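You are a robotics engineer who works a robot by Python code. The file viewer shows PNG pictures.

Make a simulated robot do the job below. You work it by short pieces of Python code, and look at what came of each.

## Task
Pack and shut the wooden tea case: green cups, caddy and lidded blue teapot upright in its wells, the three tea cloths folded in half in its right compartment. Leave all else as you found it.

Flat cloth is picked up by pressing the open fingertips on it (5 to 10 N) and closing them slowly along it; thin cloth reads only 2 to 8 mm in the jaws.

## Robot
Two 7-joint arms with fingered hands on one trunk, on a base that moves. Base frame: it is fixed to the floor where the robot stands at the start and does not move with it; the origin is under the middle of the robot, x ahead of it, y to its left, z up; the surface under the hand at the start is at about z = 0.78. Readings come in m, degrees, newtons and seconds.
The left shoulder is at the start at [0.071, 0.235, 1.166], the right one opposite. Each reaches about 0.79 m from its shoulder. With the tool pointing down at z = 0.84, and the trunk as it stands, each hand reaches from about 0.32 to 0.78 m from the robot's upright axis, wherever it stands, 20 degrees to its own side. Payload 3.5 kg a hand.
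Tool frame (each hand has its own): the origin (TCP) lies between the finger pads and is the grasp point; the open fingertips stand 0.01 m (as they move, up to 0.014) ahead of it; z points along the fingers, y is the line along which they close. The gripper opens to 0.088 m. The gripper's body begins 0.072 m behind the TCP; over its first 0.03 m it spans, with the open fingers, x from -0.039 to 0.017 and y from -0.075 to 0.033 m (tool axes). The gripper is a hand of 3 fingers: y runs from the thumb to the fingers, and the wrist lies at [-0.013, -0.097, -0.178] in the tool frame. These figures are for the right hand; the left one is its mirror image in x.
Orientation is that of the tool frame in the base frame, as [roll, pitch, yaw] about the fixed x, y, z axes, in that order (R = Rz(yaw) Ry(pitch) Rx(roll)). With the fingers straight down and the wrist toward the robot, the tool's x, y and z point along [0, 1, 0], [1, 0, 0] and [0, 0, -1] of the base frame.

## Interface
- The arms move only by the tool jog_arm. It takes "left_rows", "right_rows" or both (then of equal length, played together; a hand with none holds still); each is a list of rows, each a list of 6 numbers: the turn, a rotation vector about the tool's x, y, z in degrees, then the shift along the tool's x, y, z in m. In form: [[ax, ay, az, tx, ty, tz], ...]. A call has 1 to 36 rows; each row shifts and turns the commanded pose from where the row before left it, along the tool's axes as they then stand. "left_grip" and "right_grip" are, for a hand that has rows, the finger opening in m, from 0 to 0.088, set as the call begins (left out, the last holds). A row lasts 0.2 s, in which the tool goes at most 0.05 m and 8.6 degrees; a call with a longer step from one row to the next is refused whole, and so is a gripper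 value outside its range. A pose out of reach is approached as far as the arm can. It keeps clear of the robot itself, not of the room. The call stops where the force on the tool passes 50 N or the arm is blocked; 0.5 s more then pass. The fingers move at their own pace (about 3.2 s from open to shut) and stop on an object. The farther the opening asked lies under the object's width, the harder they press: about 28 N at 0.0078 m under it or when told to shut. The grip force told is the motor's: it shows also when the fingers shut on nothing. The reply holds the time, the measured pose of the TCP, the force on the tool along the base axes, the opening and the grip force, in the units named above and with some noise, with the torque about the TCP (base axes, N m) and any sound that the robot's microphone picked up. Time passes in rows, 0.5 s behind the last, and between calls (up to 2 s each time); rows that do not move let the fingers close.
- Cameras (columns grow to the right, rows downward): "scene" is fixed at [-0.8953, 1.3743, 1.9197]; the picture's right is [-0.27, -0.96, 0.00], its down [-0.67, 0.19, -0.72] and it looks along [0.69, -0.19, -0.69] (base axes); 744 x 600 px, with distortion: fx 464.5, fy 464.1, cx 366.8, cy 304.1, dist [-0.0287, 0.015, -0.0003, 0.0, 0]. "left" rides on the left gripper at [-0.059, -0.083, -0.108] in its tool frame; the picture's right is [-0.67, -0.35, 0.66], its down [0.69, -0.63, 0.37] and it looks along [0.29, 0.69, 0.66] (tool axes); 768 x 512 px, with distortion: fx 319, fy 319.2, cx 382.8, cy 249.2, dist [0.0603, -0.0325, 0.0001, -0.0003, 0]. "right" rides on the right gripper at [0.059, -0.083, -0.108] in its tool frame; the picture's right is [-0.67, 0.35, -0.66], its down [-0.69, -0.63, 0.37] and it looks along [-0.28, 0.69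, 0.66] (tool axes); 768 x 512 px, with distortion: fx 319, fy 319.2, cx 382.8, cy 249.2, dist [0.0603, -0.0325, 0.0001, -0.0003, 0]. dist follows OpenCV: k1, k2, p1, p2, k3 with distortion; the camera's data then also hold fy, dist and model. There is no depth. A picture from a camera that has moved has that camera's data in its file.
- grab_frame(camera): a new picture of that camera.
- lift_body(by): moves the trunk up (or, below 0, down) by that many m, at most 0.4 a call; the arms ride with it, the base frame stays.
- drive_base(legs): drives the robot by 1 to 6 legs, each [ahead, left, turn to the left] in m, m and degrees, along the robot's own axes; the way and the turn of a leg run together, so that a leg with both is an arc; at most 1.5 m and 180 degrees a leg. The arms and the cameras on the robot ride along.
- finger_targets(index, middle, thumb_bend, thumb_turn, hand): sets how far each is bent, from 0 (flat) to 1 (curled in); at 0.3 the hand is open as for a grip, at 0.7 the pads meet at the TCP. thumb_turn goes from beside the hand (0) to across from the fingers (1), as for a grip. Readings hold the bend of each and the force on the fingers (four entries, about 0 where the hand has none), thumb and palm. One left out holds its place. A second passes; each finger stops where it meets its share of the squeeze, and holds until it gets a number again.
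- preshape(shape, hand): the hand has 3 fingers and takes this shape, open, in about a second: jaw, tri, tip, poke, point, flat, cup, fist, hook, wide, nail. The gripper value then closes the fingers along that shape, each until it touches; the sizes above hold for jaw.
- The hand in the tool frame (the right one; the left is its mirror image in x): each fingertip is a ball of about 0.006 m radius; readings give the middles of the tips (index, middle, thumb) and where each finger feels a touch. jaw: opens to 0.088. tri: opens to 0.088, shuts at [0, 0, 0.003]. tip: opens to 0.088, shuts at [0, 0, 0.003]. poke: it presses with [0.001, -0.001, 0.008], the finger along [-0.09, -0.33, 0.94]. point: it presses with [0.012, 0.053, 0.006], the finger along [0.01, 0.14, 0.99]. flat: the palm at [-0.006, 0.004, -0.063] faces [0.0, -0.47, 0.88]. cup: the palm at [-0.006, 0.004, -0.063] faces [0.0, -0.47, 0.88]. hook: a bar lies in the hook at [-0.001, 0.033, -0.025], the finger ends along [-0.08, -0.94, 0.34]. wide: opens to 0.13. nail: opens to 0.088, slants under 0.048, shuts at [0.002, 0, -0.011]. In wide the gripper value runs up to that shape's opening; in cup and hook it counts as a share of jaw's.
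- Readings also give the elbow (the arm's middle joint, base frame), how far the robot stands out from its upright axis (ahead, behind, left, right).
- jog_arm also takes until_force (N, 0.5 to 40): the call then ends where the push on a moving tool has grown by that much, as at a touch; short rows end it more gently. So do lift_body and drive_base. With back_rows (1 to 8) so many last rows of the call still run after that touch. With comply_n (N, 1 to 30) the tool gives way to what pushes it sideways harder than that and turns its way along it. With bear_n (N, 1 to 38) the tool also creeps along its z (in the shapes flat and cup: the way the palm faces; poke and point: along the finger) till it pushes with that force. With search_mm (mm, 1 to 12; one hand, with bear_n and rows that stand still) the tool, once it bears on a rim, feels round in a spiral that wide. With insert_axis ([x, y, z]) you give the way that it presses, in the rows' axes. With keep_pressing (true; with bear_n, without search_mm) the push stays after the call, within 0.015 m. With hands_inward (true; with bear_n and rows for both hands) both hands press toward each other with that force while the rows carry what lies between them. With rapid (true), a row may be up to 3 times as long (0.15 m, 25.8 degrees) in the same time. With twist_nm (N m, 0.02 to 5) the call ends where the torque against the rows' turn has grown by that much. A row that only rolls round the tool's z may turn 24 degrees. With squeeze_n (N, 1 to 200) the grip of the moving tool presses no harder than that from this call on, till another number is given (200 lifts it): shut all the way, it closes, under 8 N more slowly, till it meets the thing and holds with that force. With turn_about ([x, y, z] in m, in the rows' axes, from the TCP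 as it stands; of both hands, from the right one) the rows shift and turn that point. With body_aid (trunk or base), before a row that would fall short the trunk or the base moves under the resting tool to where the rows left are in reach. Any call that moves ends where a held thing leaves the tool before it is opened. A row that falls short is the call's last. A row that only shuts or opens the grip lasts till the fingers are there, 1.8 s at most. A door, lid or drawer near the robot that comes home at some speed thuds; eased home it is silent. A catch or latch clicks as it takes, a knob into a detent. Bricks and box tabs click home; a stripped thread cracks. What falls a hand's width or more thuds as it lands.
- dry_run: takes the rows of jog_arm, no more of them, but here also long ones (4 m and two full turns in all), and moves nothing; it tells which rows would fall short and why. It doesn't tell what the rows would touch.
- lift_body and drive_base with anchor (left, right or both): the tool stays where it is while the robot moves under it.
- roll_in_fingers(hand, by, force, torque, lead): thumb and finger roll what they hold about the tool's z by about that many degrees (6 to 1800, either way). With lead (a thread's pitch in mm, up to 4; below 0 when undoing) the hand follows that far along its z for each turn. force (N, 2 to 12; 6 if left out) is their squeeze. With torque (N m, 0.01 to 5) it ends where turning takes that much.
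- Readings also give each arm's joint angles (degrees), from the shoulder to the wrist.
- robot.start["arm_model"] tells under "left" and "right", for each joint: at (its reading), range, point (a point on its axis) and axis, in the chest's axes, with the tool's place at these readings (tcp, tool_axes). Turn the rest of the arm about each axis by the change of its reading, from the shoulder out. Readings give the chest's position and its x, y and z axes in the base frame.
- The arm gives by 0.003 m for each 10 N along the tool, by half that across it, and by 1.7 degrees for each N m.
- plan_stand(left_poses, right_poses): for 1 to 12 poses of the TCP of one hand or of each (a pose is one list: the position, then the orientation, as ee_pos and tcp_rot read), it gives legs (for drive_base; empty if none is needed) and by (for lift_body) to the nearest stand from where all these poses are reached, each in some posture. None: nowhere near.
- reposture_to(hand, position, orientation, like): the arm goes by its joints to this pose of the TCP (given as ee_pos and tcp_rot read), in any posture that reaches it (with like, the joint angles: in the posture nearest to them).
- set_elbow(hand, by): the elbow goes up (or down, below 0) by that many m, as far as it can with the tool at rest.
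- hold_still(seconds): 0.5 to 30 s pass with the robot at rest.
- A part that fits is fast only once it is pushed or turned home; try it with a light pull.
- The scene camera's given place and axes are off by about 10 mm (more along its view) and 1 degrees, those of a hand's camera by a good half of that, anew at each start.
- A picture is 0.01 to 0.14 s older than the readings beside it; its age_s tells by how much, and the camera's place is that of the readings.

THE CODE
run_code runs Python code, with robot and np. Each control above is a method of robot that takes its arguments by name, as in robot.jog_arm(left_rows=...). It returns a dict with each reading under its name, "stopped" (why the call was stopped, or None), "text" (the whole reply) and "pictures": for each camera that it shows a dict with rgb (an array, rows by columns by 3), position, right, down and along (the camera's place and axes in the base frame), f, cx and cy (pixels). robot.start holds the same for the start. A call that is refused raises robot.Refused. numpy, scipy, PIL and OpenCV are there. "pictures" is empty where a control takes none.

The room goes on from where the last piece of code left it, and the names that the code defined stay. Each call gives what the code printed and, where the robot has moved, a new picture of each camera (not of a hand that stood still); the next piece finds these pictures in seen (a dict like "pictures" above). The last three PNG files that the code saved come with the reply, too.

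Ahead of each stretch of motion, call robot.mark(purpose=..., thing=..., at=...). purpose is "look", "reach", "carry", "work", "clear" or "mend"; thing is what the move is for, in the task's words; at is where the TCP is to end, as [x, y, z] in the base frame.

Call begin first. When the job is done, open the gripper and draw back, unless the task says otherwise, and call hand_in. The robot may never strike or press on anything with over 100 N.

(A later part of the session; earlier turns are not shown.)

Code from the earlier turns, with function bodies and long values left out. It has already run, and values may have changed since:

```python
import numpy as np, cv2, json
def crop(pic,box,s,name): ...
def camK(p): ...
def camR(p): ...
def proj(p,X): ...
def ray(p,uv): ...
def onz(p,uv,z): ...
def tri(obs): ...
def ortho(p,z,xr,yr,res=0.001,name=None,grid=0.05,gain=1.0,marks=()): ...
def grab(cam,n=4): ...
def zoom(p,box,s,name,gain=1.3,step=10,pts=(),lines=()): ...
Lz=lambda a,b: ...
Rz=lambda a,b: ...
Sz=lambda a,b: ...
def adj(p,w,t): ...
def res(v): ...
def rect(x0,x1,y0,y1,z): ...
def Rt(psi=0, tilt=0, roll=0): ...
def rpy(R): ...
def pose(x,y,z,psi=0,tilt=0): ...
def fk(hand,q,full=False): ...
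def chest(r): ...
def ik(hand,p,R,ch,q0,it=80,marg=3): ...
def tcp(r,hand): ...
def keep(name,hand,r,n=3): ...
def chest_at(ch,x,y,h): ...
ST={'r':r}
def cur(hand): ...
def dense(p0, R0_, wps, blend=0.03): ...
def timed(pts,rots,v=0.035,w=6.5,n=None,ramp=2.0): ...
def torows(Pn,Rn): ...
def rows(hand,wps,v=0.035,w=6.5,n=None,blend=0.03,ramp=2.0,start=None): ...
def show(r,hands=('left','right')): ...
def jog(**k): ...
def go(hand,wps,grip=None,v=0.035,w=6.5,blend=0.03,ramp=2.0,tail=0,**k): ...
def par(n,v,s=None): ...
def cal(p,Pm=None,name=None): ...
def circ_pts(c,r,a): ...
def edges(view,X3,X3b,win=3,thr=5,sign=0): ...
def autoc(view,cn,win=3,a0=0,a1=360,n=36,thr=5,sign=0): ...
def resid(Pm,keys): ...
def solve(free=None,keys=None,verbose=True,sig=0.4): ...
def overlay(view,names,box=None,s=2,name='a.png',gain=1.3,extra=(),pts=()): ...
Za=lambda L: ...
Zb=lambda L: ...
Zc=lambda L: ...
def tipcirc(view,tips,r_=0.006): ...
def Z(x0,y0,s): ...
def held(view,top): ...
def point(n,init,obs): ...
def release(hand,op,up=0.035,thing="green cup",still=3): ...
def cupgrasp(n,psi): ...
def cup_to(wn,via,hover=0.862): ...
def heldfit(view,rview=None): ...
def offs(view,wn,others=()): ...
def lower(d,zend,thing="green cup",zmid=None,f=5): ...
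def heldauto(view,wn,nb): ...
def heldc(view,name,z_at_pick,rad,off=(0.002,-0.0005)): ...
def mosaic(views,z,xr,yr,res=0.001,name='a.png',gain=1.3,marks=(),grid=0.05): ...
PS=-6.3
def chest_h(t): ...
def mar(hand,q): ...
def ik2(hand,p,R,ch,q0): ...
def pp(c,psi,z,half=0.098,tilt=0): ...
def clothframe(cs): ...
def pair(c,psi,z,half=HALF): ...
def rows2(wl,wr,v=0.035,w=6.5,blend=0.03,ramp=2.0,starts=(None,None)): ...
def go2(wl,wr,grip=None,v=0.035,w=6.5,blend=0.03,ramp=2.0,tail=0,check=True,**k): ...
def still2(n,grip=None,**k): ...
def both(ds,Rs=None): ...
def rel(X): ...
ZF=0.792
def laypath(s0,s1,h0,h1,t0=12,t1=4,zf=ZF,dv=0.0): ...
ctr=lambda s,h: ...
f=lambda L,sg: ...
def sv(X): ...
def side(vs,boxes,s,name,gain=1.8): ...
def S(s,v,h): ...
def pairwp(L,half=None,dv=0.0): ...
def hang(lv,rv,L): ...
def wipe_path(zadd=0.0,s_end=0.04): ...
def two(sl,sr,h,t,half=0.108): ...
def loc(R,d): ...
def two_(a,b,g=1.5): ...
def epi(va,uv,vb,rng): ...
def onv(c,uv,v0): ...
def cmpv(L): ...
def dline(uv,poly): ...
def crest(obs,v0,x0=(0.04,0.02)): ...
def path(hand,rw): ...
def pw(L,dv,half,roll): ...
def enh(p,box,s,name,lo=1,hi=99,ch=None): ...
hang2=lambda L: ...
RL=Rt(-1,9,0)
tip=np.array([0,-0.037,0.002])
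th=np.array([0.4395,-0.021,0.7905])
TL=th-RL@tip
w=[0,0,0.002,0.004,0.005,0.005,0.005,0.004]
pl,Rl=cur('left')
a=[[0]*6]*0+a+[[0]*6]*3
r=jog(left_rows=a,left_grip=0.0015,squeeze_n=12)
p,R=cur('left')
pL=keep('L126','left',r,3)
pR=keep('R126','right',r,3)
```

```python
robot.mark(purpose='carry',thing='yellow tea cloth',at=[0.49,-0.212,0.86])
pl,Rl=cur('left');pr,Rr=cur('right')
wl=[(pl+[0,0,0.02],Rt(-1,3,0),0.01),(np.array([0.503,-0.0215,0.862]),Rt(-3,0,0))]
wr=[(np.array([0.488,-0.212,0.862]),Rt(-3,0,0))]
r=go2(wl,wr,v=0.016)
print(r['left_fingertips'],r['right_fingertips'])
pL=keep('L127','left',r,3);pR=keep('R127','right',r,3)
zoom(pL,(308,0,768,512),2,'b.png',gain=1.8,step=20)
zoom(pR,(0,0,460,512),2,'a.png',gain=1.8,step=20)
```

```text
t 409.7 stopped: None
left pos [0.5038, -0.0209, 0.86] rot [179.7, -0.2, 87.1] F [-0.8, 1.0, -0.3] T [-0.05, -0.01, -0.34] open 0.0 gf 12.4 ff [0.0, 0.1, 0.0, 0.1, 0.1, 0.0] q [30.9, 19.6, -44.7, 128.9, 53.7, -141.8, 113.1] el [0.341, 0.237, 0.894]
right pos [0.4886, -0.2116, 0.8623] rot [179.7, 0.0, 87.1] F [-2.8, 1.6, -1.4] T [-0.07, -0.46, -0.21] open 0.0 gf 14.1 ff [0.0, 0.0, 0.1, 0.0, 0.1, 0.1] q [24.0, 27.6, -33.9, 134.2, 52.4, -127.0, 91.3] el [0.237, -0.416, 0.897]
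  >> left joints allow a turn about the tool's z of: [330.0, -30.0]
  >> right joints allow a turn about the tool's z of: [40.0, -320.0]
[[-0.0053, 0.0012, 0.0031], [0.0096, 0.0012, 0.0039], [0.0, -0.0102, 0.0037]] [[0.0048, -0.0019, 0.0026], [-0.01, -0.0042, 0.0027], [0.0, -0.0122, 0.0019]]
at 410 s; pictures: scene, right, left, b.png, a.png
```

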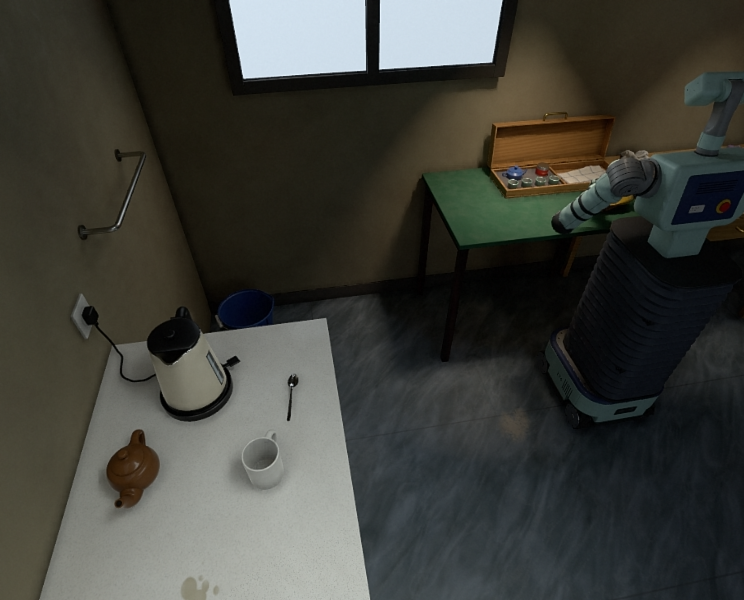

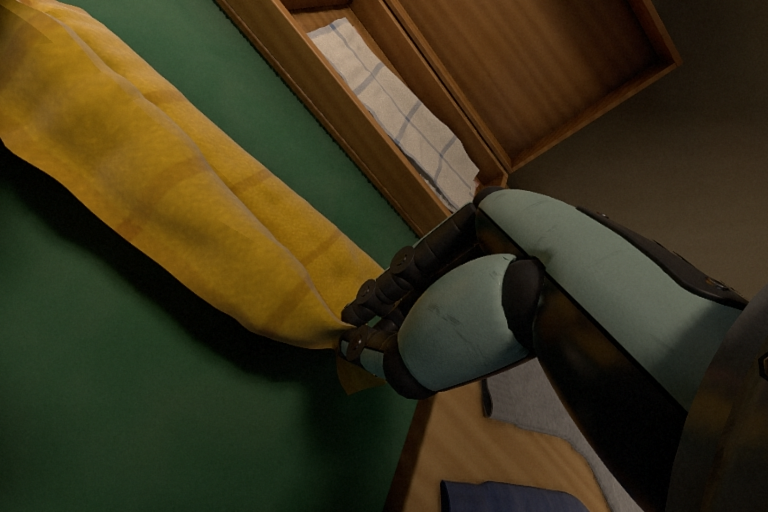

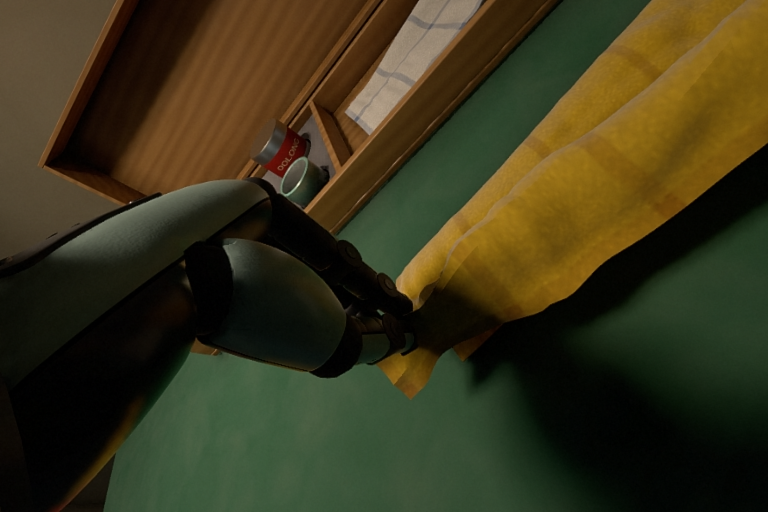

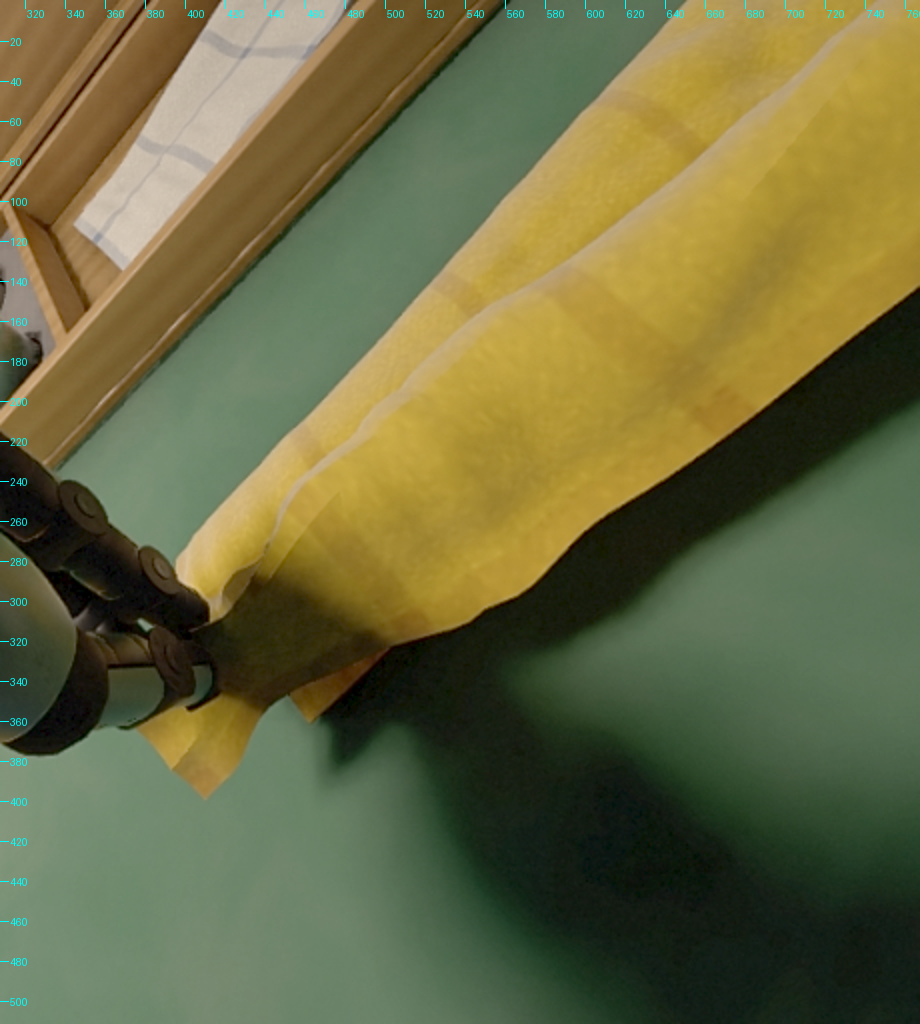

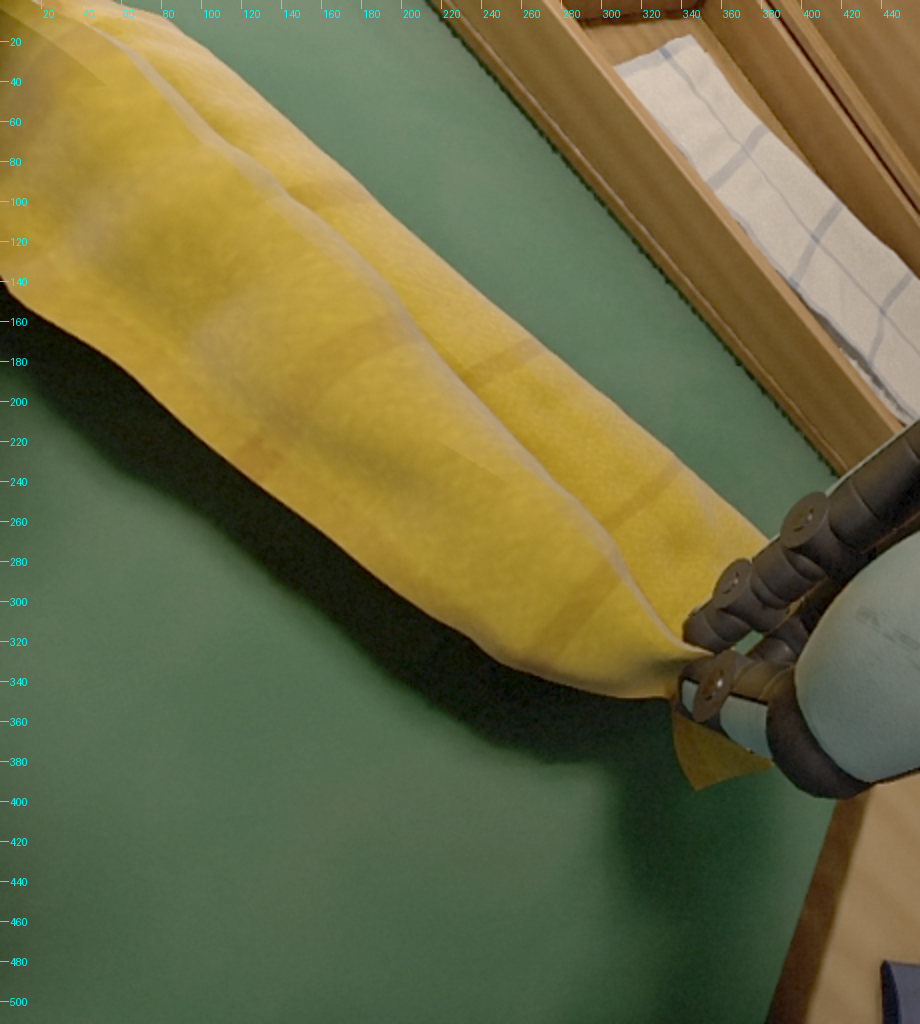

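```python
pl,Rl=cur('left');pr,Rr=cur('right')
print(sv(pl),sv(pr),onz(cal('L127'),(463,360),0.785))
def pw2(L,half=0.0985):
    # (s,v centre,h,tilt,blend[,ds between hands,dh between hands])
    out=[]
    for sg in(1,-1):
        out.append([(S(e[0]+sg*(e[5] if len(e)>5 else 0)/2,e[1]+sg*half,e[2]+sg*(e[6] if len(e)>6 else 0)/2),Rt(PS,e[3],0),e[4]) for e in L])
    return out
wl,wr=pw2([(0.335,0.032,0.165,8,0.05),(0.27,0.018,0.26,20,0.04),(0.178,0.002,0.266,26,0)])
a,b=rows2(wl,wr,v=0.028)
print(np.linalg.norm(path('left',a)-path('right',b),axis=1).round(3))
d=robot.dry_run(left_rows=a,right_rows=b)['text'];print(len(a),d)
```

```text
[0.371 0.134 0.068] [ 0.365 -0.057  0.07 ] [[ 0.4999 -0.0128  0.785 ]]
[0.192 0.193 0.194 0.196 0.197 0.197 0.197 0.197 0.197 0.197 0.197 0.197 0.197]
13 every row is in reach
left fingertips at the last pose, as now bent (base frame): [[0.694, -0.08, 1.055], [0.696, -0.066, 1.054], [0.685, -0.074, 1.05]]
right fingertips at the last pose, as now bent (base frame): [[0.671, -0.266, 1.054], [0.668, -0.282, 1.053], [0.661, -0.271, 1.05]]
at 410 s; pictures: scene
```

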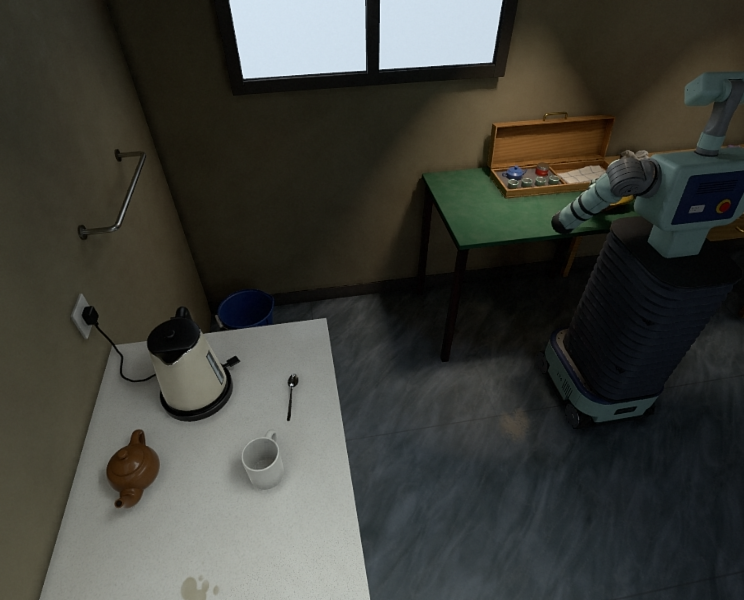

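```python
wl,wr=pw2([(0.335,0.032,0.165,6,0.05),(0.27,0.018,0.26,11,0.04),(0.172,0.002,0.262,10,0)])
a,b=rows2(wl,wr,v=0.026)
d=robot.dry_run(left_rows=a,right_rows=b)['text'];print(len(a),d)
assert d.startswith('every')
robot.mark(purpose='carry',thing='yellow tea cloth',at=[float(x) for x in S(0.12,-0.096,0.03)])
r=jog(left_rows=a,right_rows=b)
pL=keep('L128','left',r,1);pR=keep('R128','right',r,1)
zoom(pL,(308,100,768,512),2.3,'b.png',gain=1.8,step=20)
zoom(pR,(0,100,460,512),2.3,'a.png',gain=1.8,step=20)
```

```text
15 every row is in reach
left fingertips at the last pose, as now bent (base frame): [[0.7, -0.081, 1.051], [0.701, -0.066, 1.05], [0.689, -0.075, 1.049]]
right fingertips at the last pose, as now bent (base frame): [[0.676, -0.267, 1.05], [0.672, -0.282, 1.05], [0.666, -0.272, 1.049]]
t 413.2 stopped: None
left pos [0.6983, -0.0767, 1.0539] rot [169.7, 0.2, 83.9] F [-1.5, -1.5, -0.3] T [0.36, -0.07, 0.01] open 0.0 gf 11.9 ff [0.1, 0.0, 0.1, 0.0, 0.1, 0.0] q [68.3, 15.2, -26.4, 96.1, 59.3, -129.5, 91.0] el [0.477, 0.156, 1.035]
right pos [0.6775, -0.2733, 1.0527] rot [170.4, 0.0, 83.5] F [-2.0, 0.0, 0.9] T [0.09, 0.05, 0.03] open 0.0 gf 14.0 ff [0.1, 0.0, 0.1, 0.0, 0.2, 0.1] q [58.7, 29.2, -15.3, 105.3, 67.6, -127.1, 79.8] el [0.389, -0.407, 1.018]
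  >> left joints allow a turn about the tool's z of: [140.0, -60.0]
  >> right joints allow a turn about the tool's z of: [80.0, -140.0]
at 414 s; pictures: scene, right, left, b.png, a.png
```

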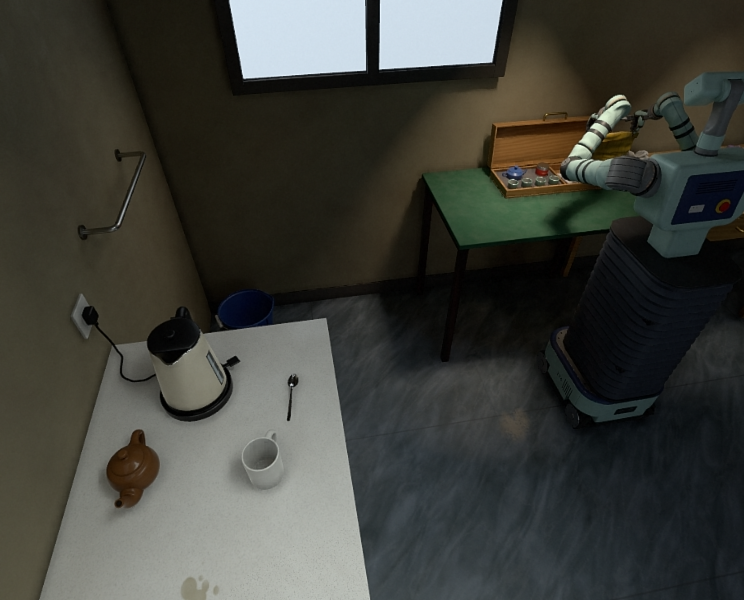

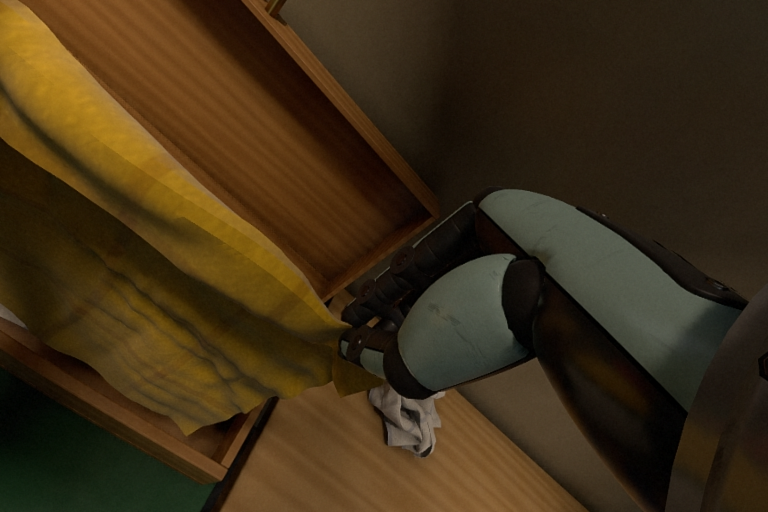

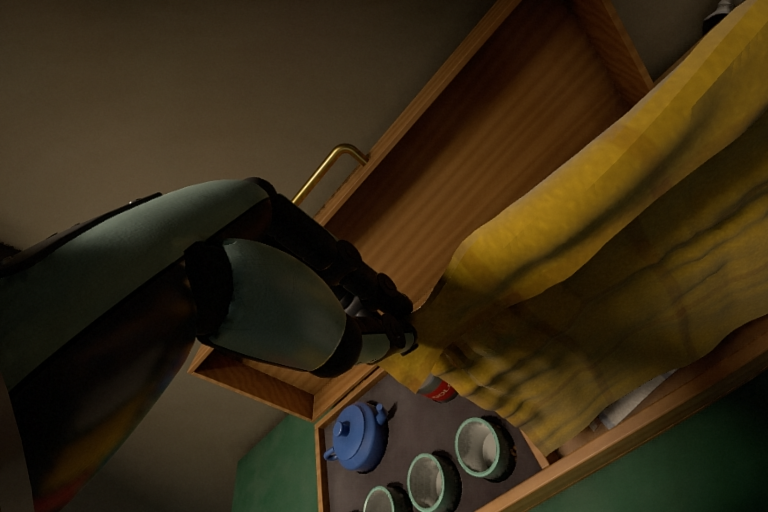

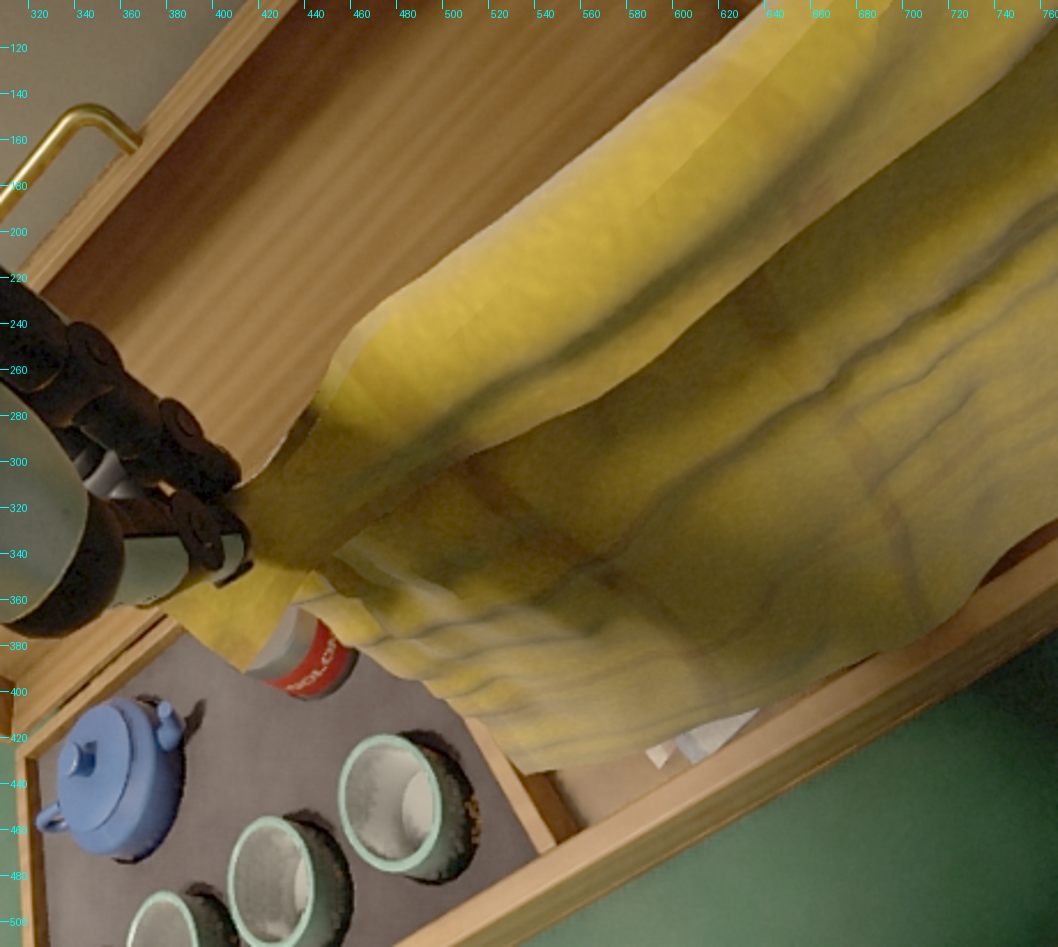

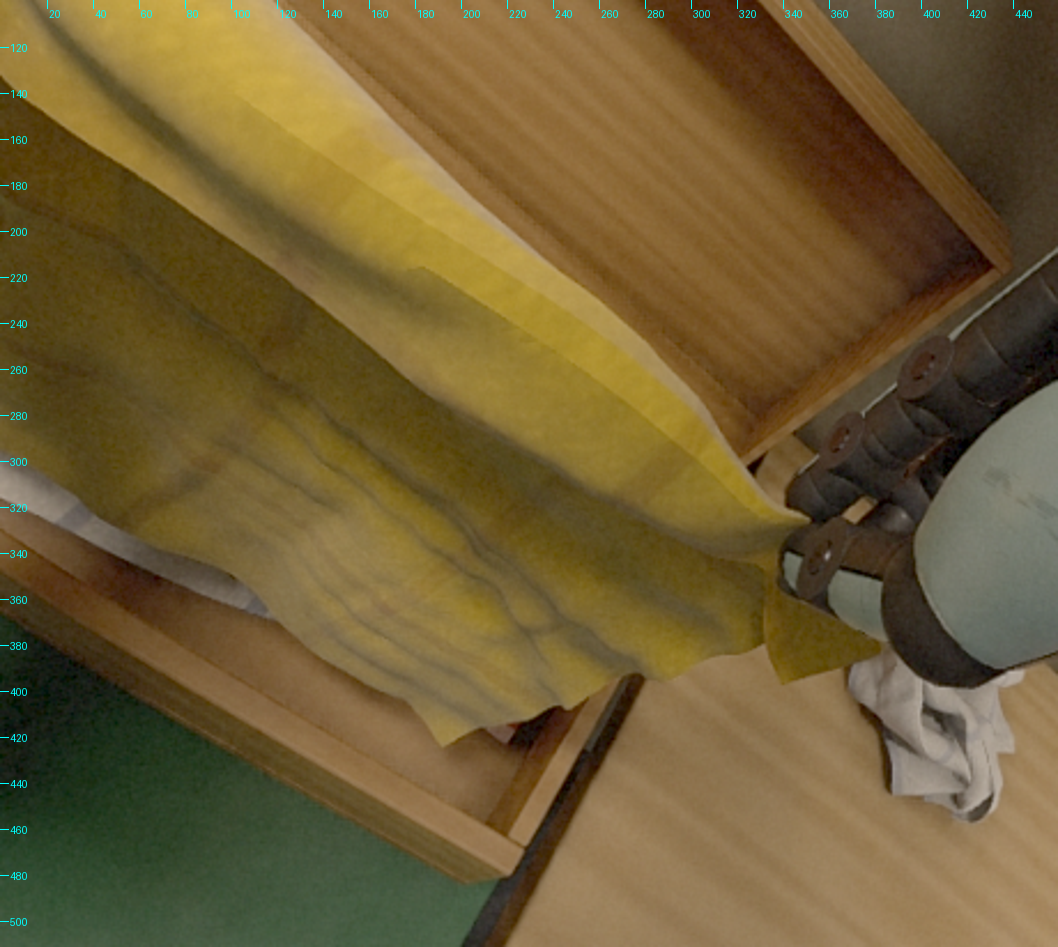

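```python
pL=keep('L129','left',r,2);pR=keep('R129','right',r,2)
pL=keep('L129','left',r,4);pR=keep('R129','right',r,4)
zoom(pL,(420,200,768,470),3.2,'b.png',gain=2.0,step=20)
zoom(pR,(0,170,348,440),3.2,'a.png',gain=2.0,step=20)
```

```text
at 415 s; pictures: b.png, a.png
```

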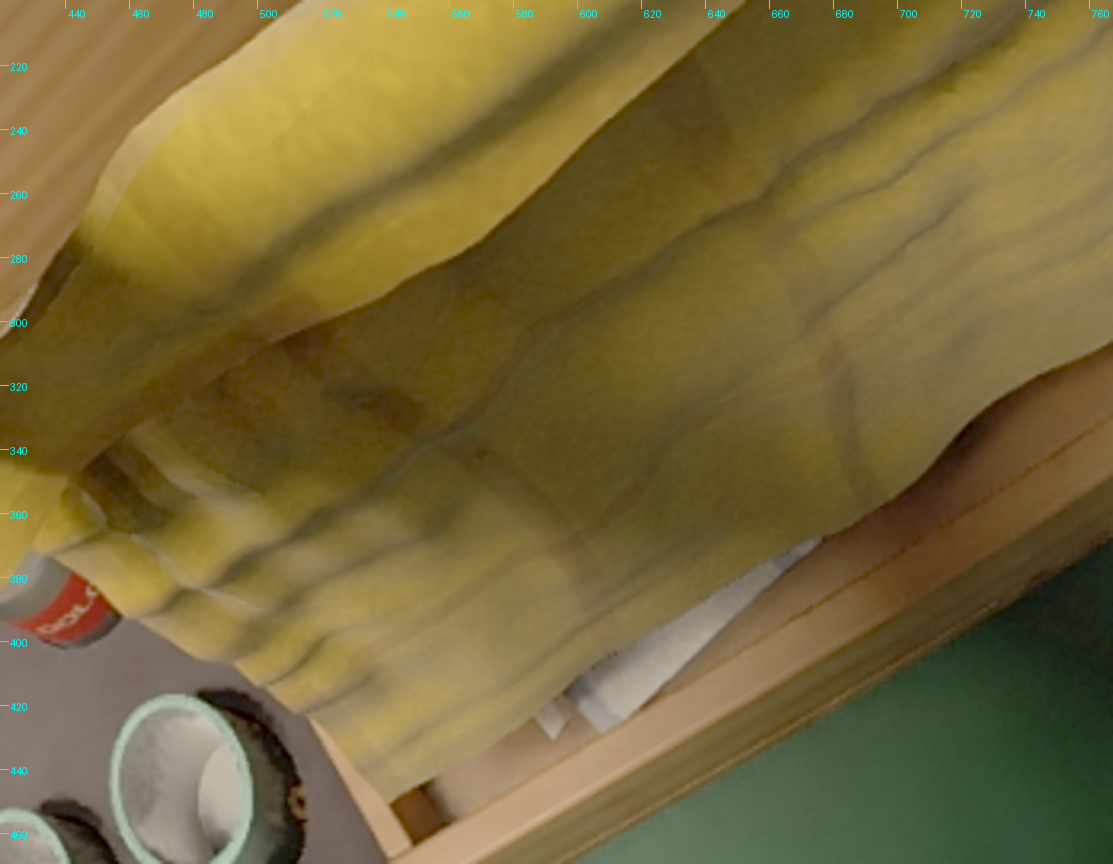

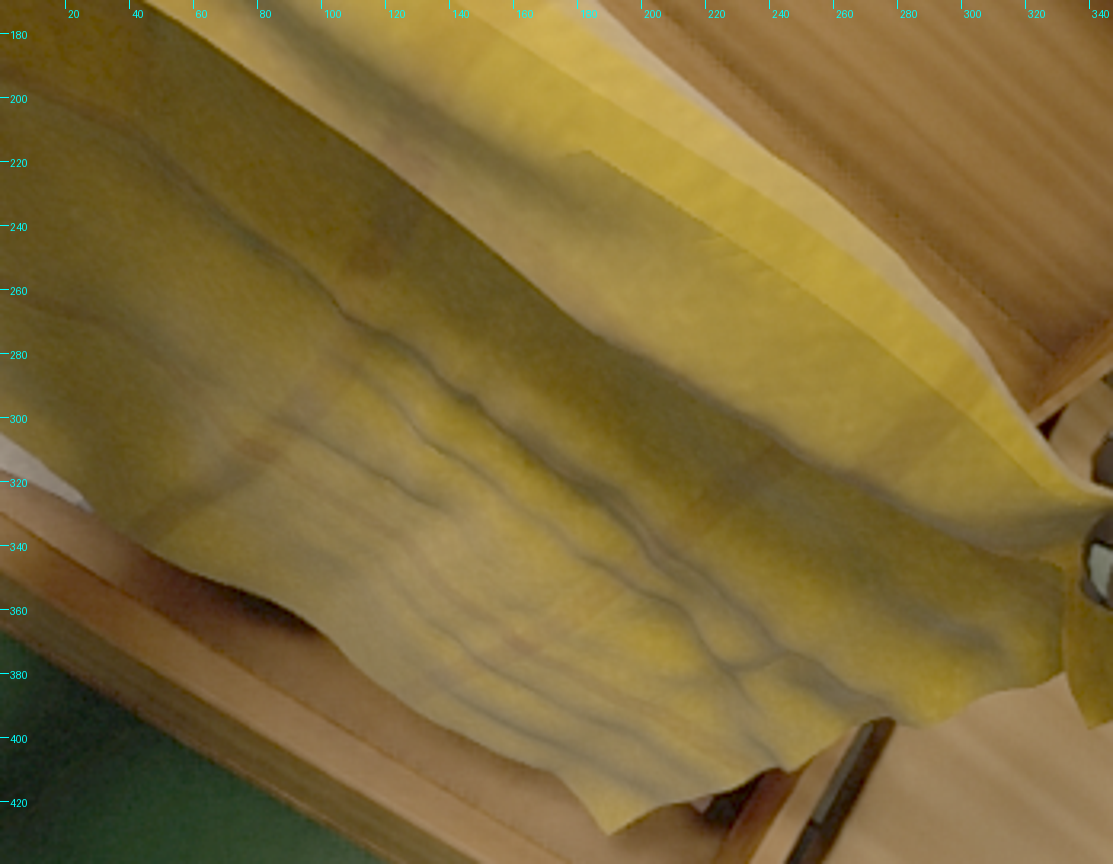

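```python
hang('L129','R129',[('bottom mid',(692,358),(43,338)),('q3 cross mid',(679,311),(80,310)),('half cross mid',(642,248),(114,251)),('top edge mid',(665,196),(132,225))])
cl,cr=cal('L129'),cal('R129')
for v0 in(0.115,0.124,0.133):print('BL',onv(cl,(541,449),v0))
for v0 in(0.062,):print('B left stripe',onv(cl,(607,403),v0),'q3',onv(cl,(597,368),v0),'half',onv(cl,(543,328),v0))
for v0 in(-0.115,-0.124,-0.133):print('BR',onv(cr,(190,430),v0))
for v0 in(-0.062,):print('B right stripe',onv(cr,(118,383),v0),'q3',onv(cr,(163,372),v0),'half',onv(cr,(222,327),v0))
print(sv(r['left_ee_pos']),sv(r['right_ee_pos']))
```

```text
bottom mid [0.174 0.013 0.04 ] 0.8
q3 cross mid [0.169 0.003 0.101] 0.6
half cross mid [0.169 0.002 0.179] 0.5
top edge mid [ 0.184 -0.006  0.227] 5.2
BL [0.198 0.115 0.123]
BL [0.19  0.124 0.095]
BL [0.181 0.133 0.067]
B left stripe [0.213 0.062 0.177] q3 [0.165 0.062 0.086] half [0.172 0.062 0.179]
BR [ 0.166 -0.115  0.01 ]
BR [ 0.154 -0.124 -0.032]
BR [ 0.142 -0.133 -0.075]
B right stripe [-0.496 -0.062 -2.284] q3 [ 0.156 -0.062  0.055] half [ 0.162 -0.062  0.168]
[0.172 0.1   0.262] [ 0.171 -0.097  0.261]
at 415 s; pictures: none, as the robot has not moved
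```

```python
L=[(0.156,-0.001,0.231,10,0.02,0,-0.011),(0.040,-0.001,0.115,15,0.010,0,-0.011),(0.086,0.0,0.080,11,0.03,-0.004,-0.007),(0.110,0.001,0.040,8,0,-0.010,-0.002)]
wl,wr=pw2(L)
a,b=rows2(wl,wr,v=0.014)
d=robot.dry_run(left_rows=a,right_rows=b)['text'];print(len(a),d)
print([tuple(sv(p)[[0,2]]) for p in path('right',b)])
```

```text
24 every row is in reach
left fingertips at the last pose, as now bent (base frame): [[0.763, -0.089, 0.827], [0.766, -0.075, 0.826], [0.753, -0.083, 0.826]]
right fingertips at the last pose, as now bent (base frame): [[0.731, -0.273, 0.831], [0.728, -0.289, 0.831], [0.721, -0.278, 0.829]]
[(np.float64(0.169), np.float64(0.258)), (np.float64(0.164), np.float64(0.249)), (np.float64(0.156), np.float64(0.238)), (np.float64(0.147), np.float64(0.228)), (np.float64(0.138), np.float64(0.218)), (np.float64(0.128), np.float64(0.208)), (np.float64(0.118), np.float64(0.199)), (np.float64(0.109), np.float64(0.189)), (np.float64(0.099), np.float64(0.18)), (np.float64(0.09), np.float64(0.17)), (np.float64(0.08), np.float64(0.161)), (np.float64(0.07), np.float64(0.151)), (np.float64(0.061), np.float64(0.141)), (np.float64(0.051), np.float64(0.132)), (np.float64(0.044), np.float64(0.121)), (np.float64(0.052), np.float64(0.111)), (np.float64(0.063), np.float64(0.103)), (np.float64(0.074), np.float64(0.094)), (np.float64(0.083), np.float64(0.085)), (np.float64(0.092), np.float64(0.075)), (np.float64(0.1), np.float64(0.064)), (np.float64(0.108), np.float64(0.052)), (np.float64(0.113), np.float64(0.044)), (np.float64(0.115), np.float64(0.041))]
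at 415 s; pictures: scene
```

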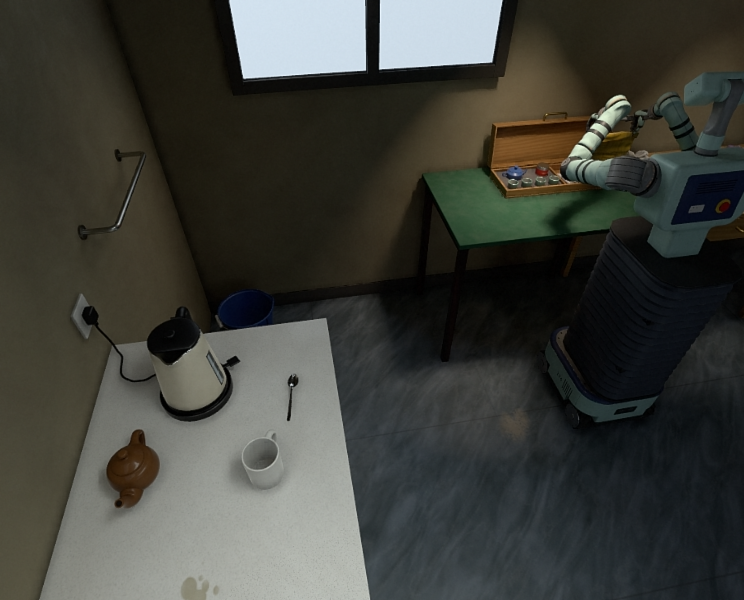

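```python
r=jog(left_rows=a[:7],right_rows=b[:7])
A_,B_=a[7:],b[7:]
pL=keep('L130','left',r,3);pR=keep('R130','right',r,3)
zoom(pL,(420,240,768,512),3.2,'b.png',gain=2.0,step=20)
zoom(pR,(0,240,348,512),3.2,'a.png',gain=2.0,step=20)
mosaic(['R130','L130'],ZF+0.010,(0.64,0.80),(-0.36,0.0),res=0.0003,name='c.png',gain=1.8)
```

```text
t 417.4 stopped: None
left pos [0.7423, -0.0839, 0.988] rot [169.2, 0.0, 83.4] F [0.0, 0.4, 1.0] T [0.03, 0.12, -0.06] open 0.0 gf 11.9 ff [0.0, 0.1, 0.0, 0.1, 0.0, 0.0] q [66.7, 17.2, -33.4, 84.7, 47.3, -106.1, 81.1] el [0.475, 0.167, 1.028]
right pos [0.7286, -0.2809, 0.9909] rot [168.3, 0.1, 83.8] F [-0.4, 0.5, 0.3] T [0.07, 0.08, 0.01] open 0.0 gf 13.7 ff [0.1, 0.0, 0.1, 0.0, 0.0, 0.1] q [56.2, 29.3, -20.5, 93.6, 51.4, -102.0, 66.2] el [0.381, -0.408, 1.005]
  >> left joints allow a turn about the tool's z of: [110.0, -80.0]
  >> right joints allow a turn about the tool's z of: [110.0, -110.0]
at 418 s; pictures: scene, right, left, b.png, a.png, c.png
```

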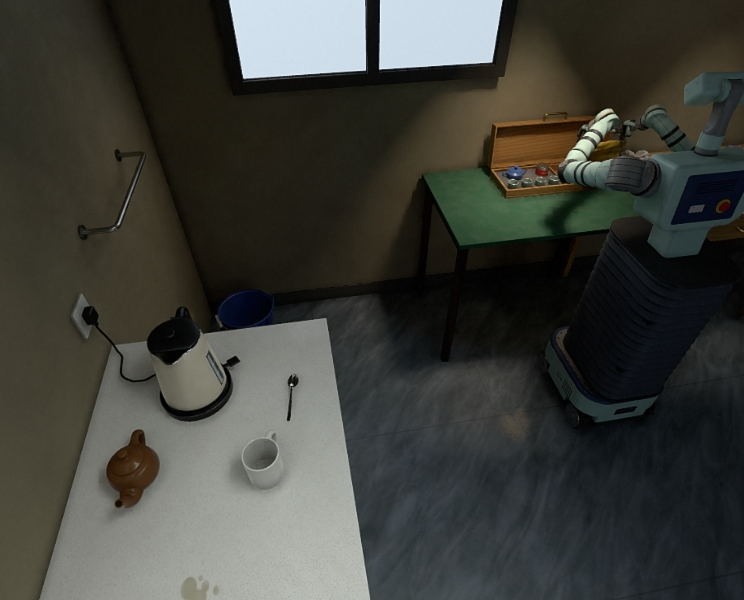

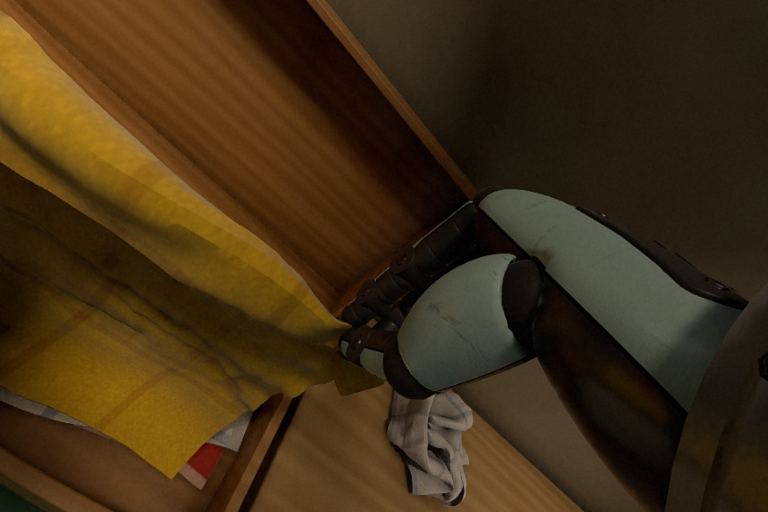

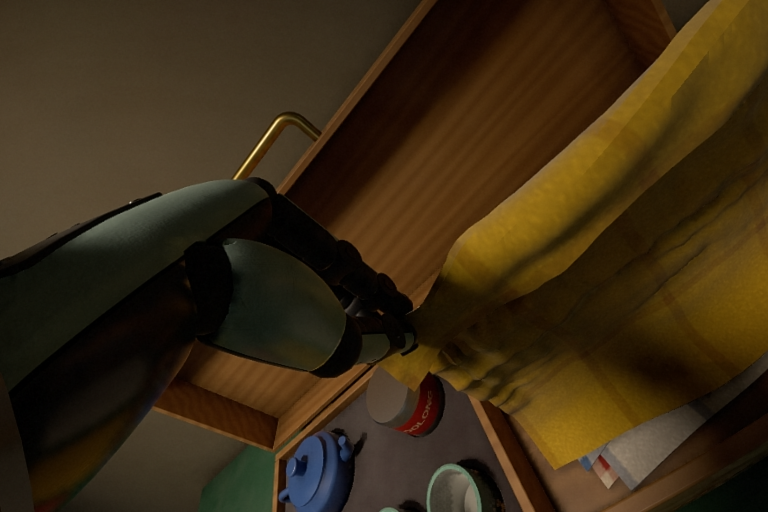

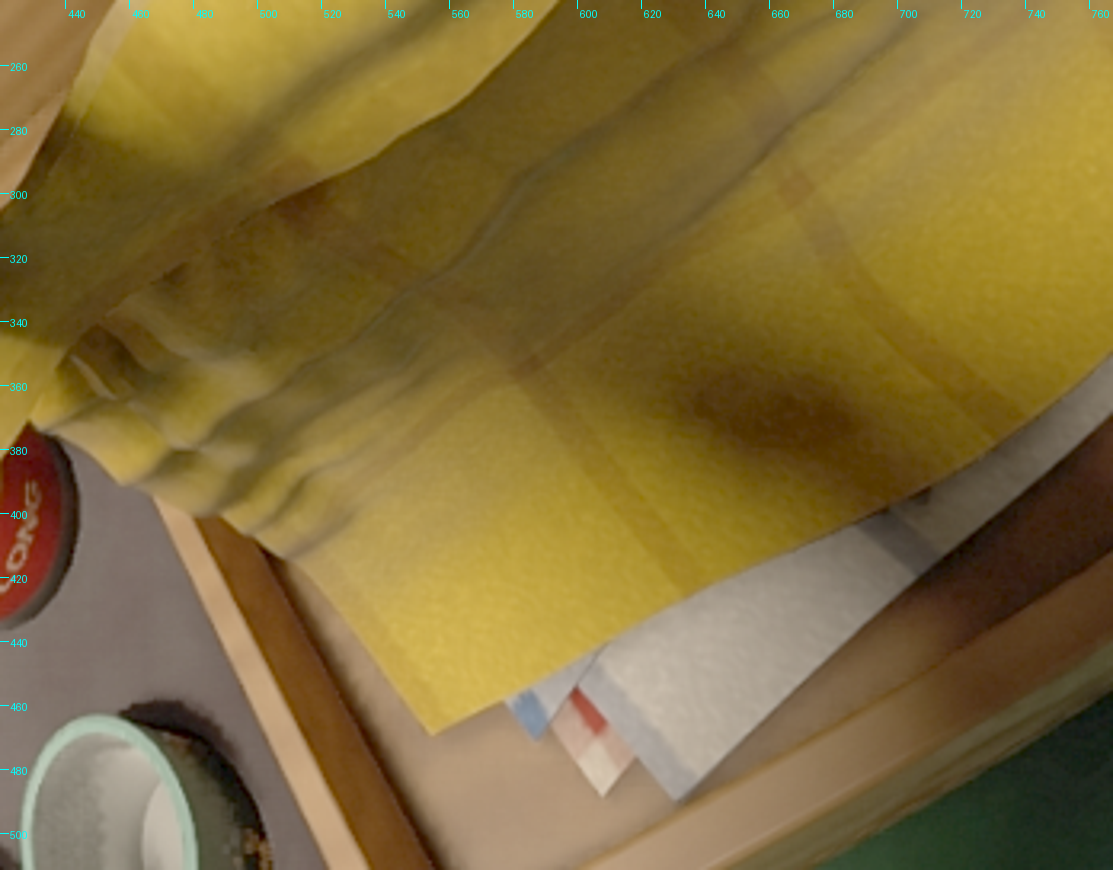

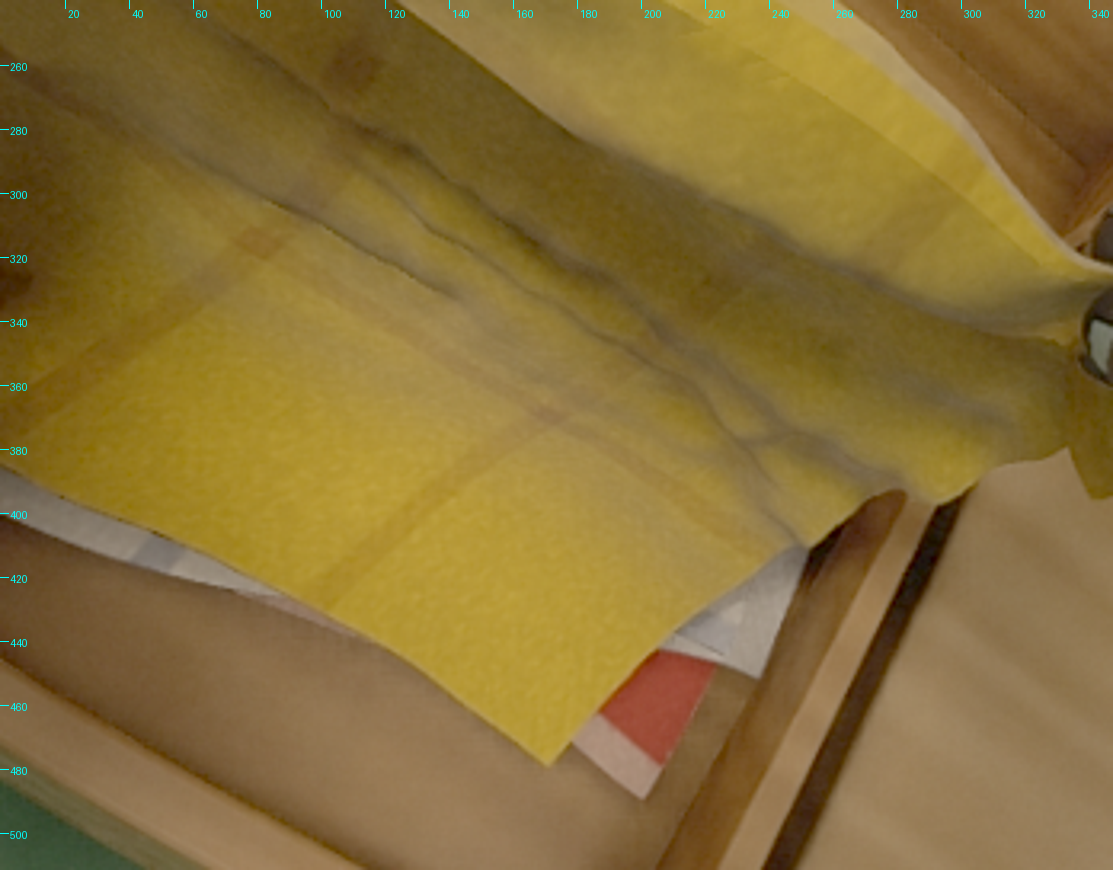

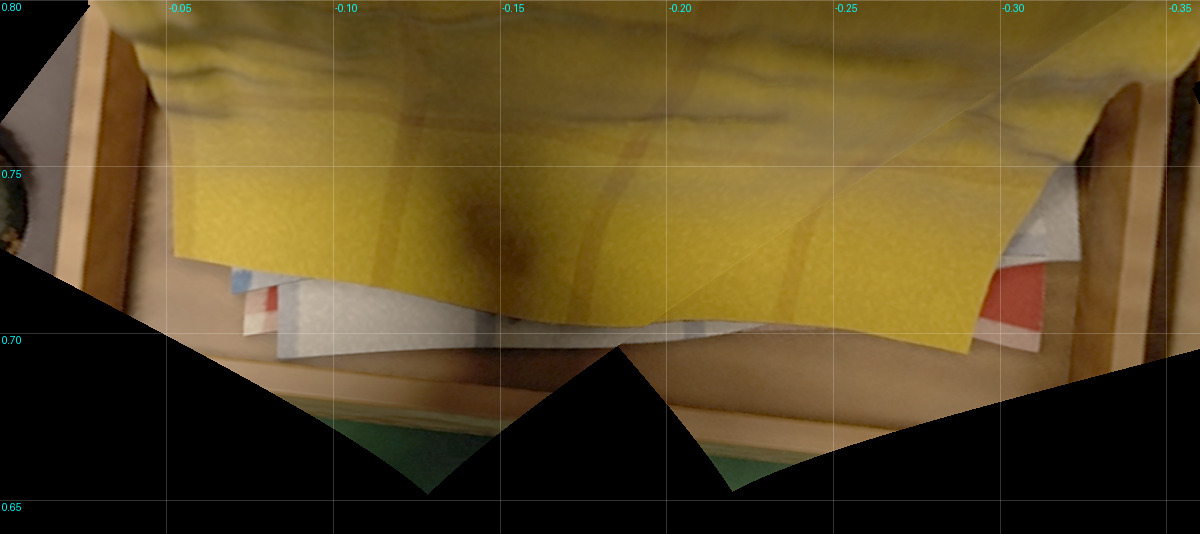

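```python
print(sv(onz(cal('L130'),(555,469),ZF+0.006)[0]),sv(onz(cal('R130'),(170,479),ZF+0.006)[0]),sv(r['left_ee_pos']),sv(r['right_ee_pos']))
L=[(0.038,0.004,0.114,15,0.008,0,-0.011),(0.080,0.006,0.080,11,0.03,-0.004,-0.007),(0.103,0.008,0.040,8,0,-0.010,-0.002)]
wl,wr=pw2(L)
a,b=rows2(wl,wr,v=0.014)
d=robot.dry_run(left_rows=a,right_rows=b)['text'];print(len(a),d);assert d.startswith('every')
r=jog(left_rows=a,right_rows=b)
pL=keep('L131','left',r,3);pR=keep('R131','right',r,3)
zoom(pL,(308,0,768,512),2,'b.png',gain=1.8,step=20)
zoom(pR,(0,0,460,512),2,'a.png',gain=1.8,step=20)
mosaic(['R131','L131'],ZF+0.010,(0.64,0.88),(-0.36,0.0),res=0.0003,name='c.png',gain=1.8)
```

```text
[0.148 0.128 0.006] [ 0.152 -0.113  0.006] [0.127 0.098 0.196] [ 0.119 -0.099  0.199]
18 every row is in reach
left fingertips at the last pose, as now bent (base frame): [[0.772, -0.084, 0.827], [0.775, -0.069, 0.826], [0.762, -0.078, 0.826]]
right fingertips at the last pose, as now bent (base frame): [[0.739, -0.267, 0.831], [0.736, -0.282, 0.83], [0.729, -0.272, 0.829]]
t 422.4 stopped: None
left pos [0.7727, -0.0794, 0.8302] rot [171.8, 0.0, 83.6] F [-0.9, -0.3, 0.9] T [0.17, 0.02, -0.02] open 0.0 gf 11.4 ff [0.0, 0.0, 0.1, 0.0, 0.0, 0.0] q [61.7, 14.8, -44.1, 62.7, 32.9, -74.3, 74.0] el [0.457, 0.161, 0.997]
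right pos [0.7409, -0.2728, 0.8328] rot [172.1, 0.0, 83.6] F [2.4, 0.7, -1.2] T [0.05, 0.26, -0.02] open 0.0 gf 14.8 ff [0.1, 0.1, 0.1, 0.1, 0.1, 0.0] q [48.6, 24.1, -28.5, 77.1, 35.3, -76.2, 58.9] el [0.356, -0.388, 0.962]
  >> left joints allow a turn about the tool's z of: [70.0, -50.0]
  >> right joints allow a turn about the tool's z of: [80.0, -80.0]
at 422 s; pictures: scene, right, left, b.png, a.png, c.png
```

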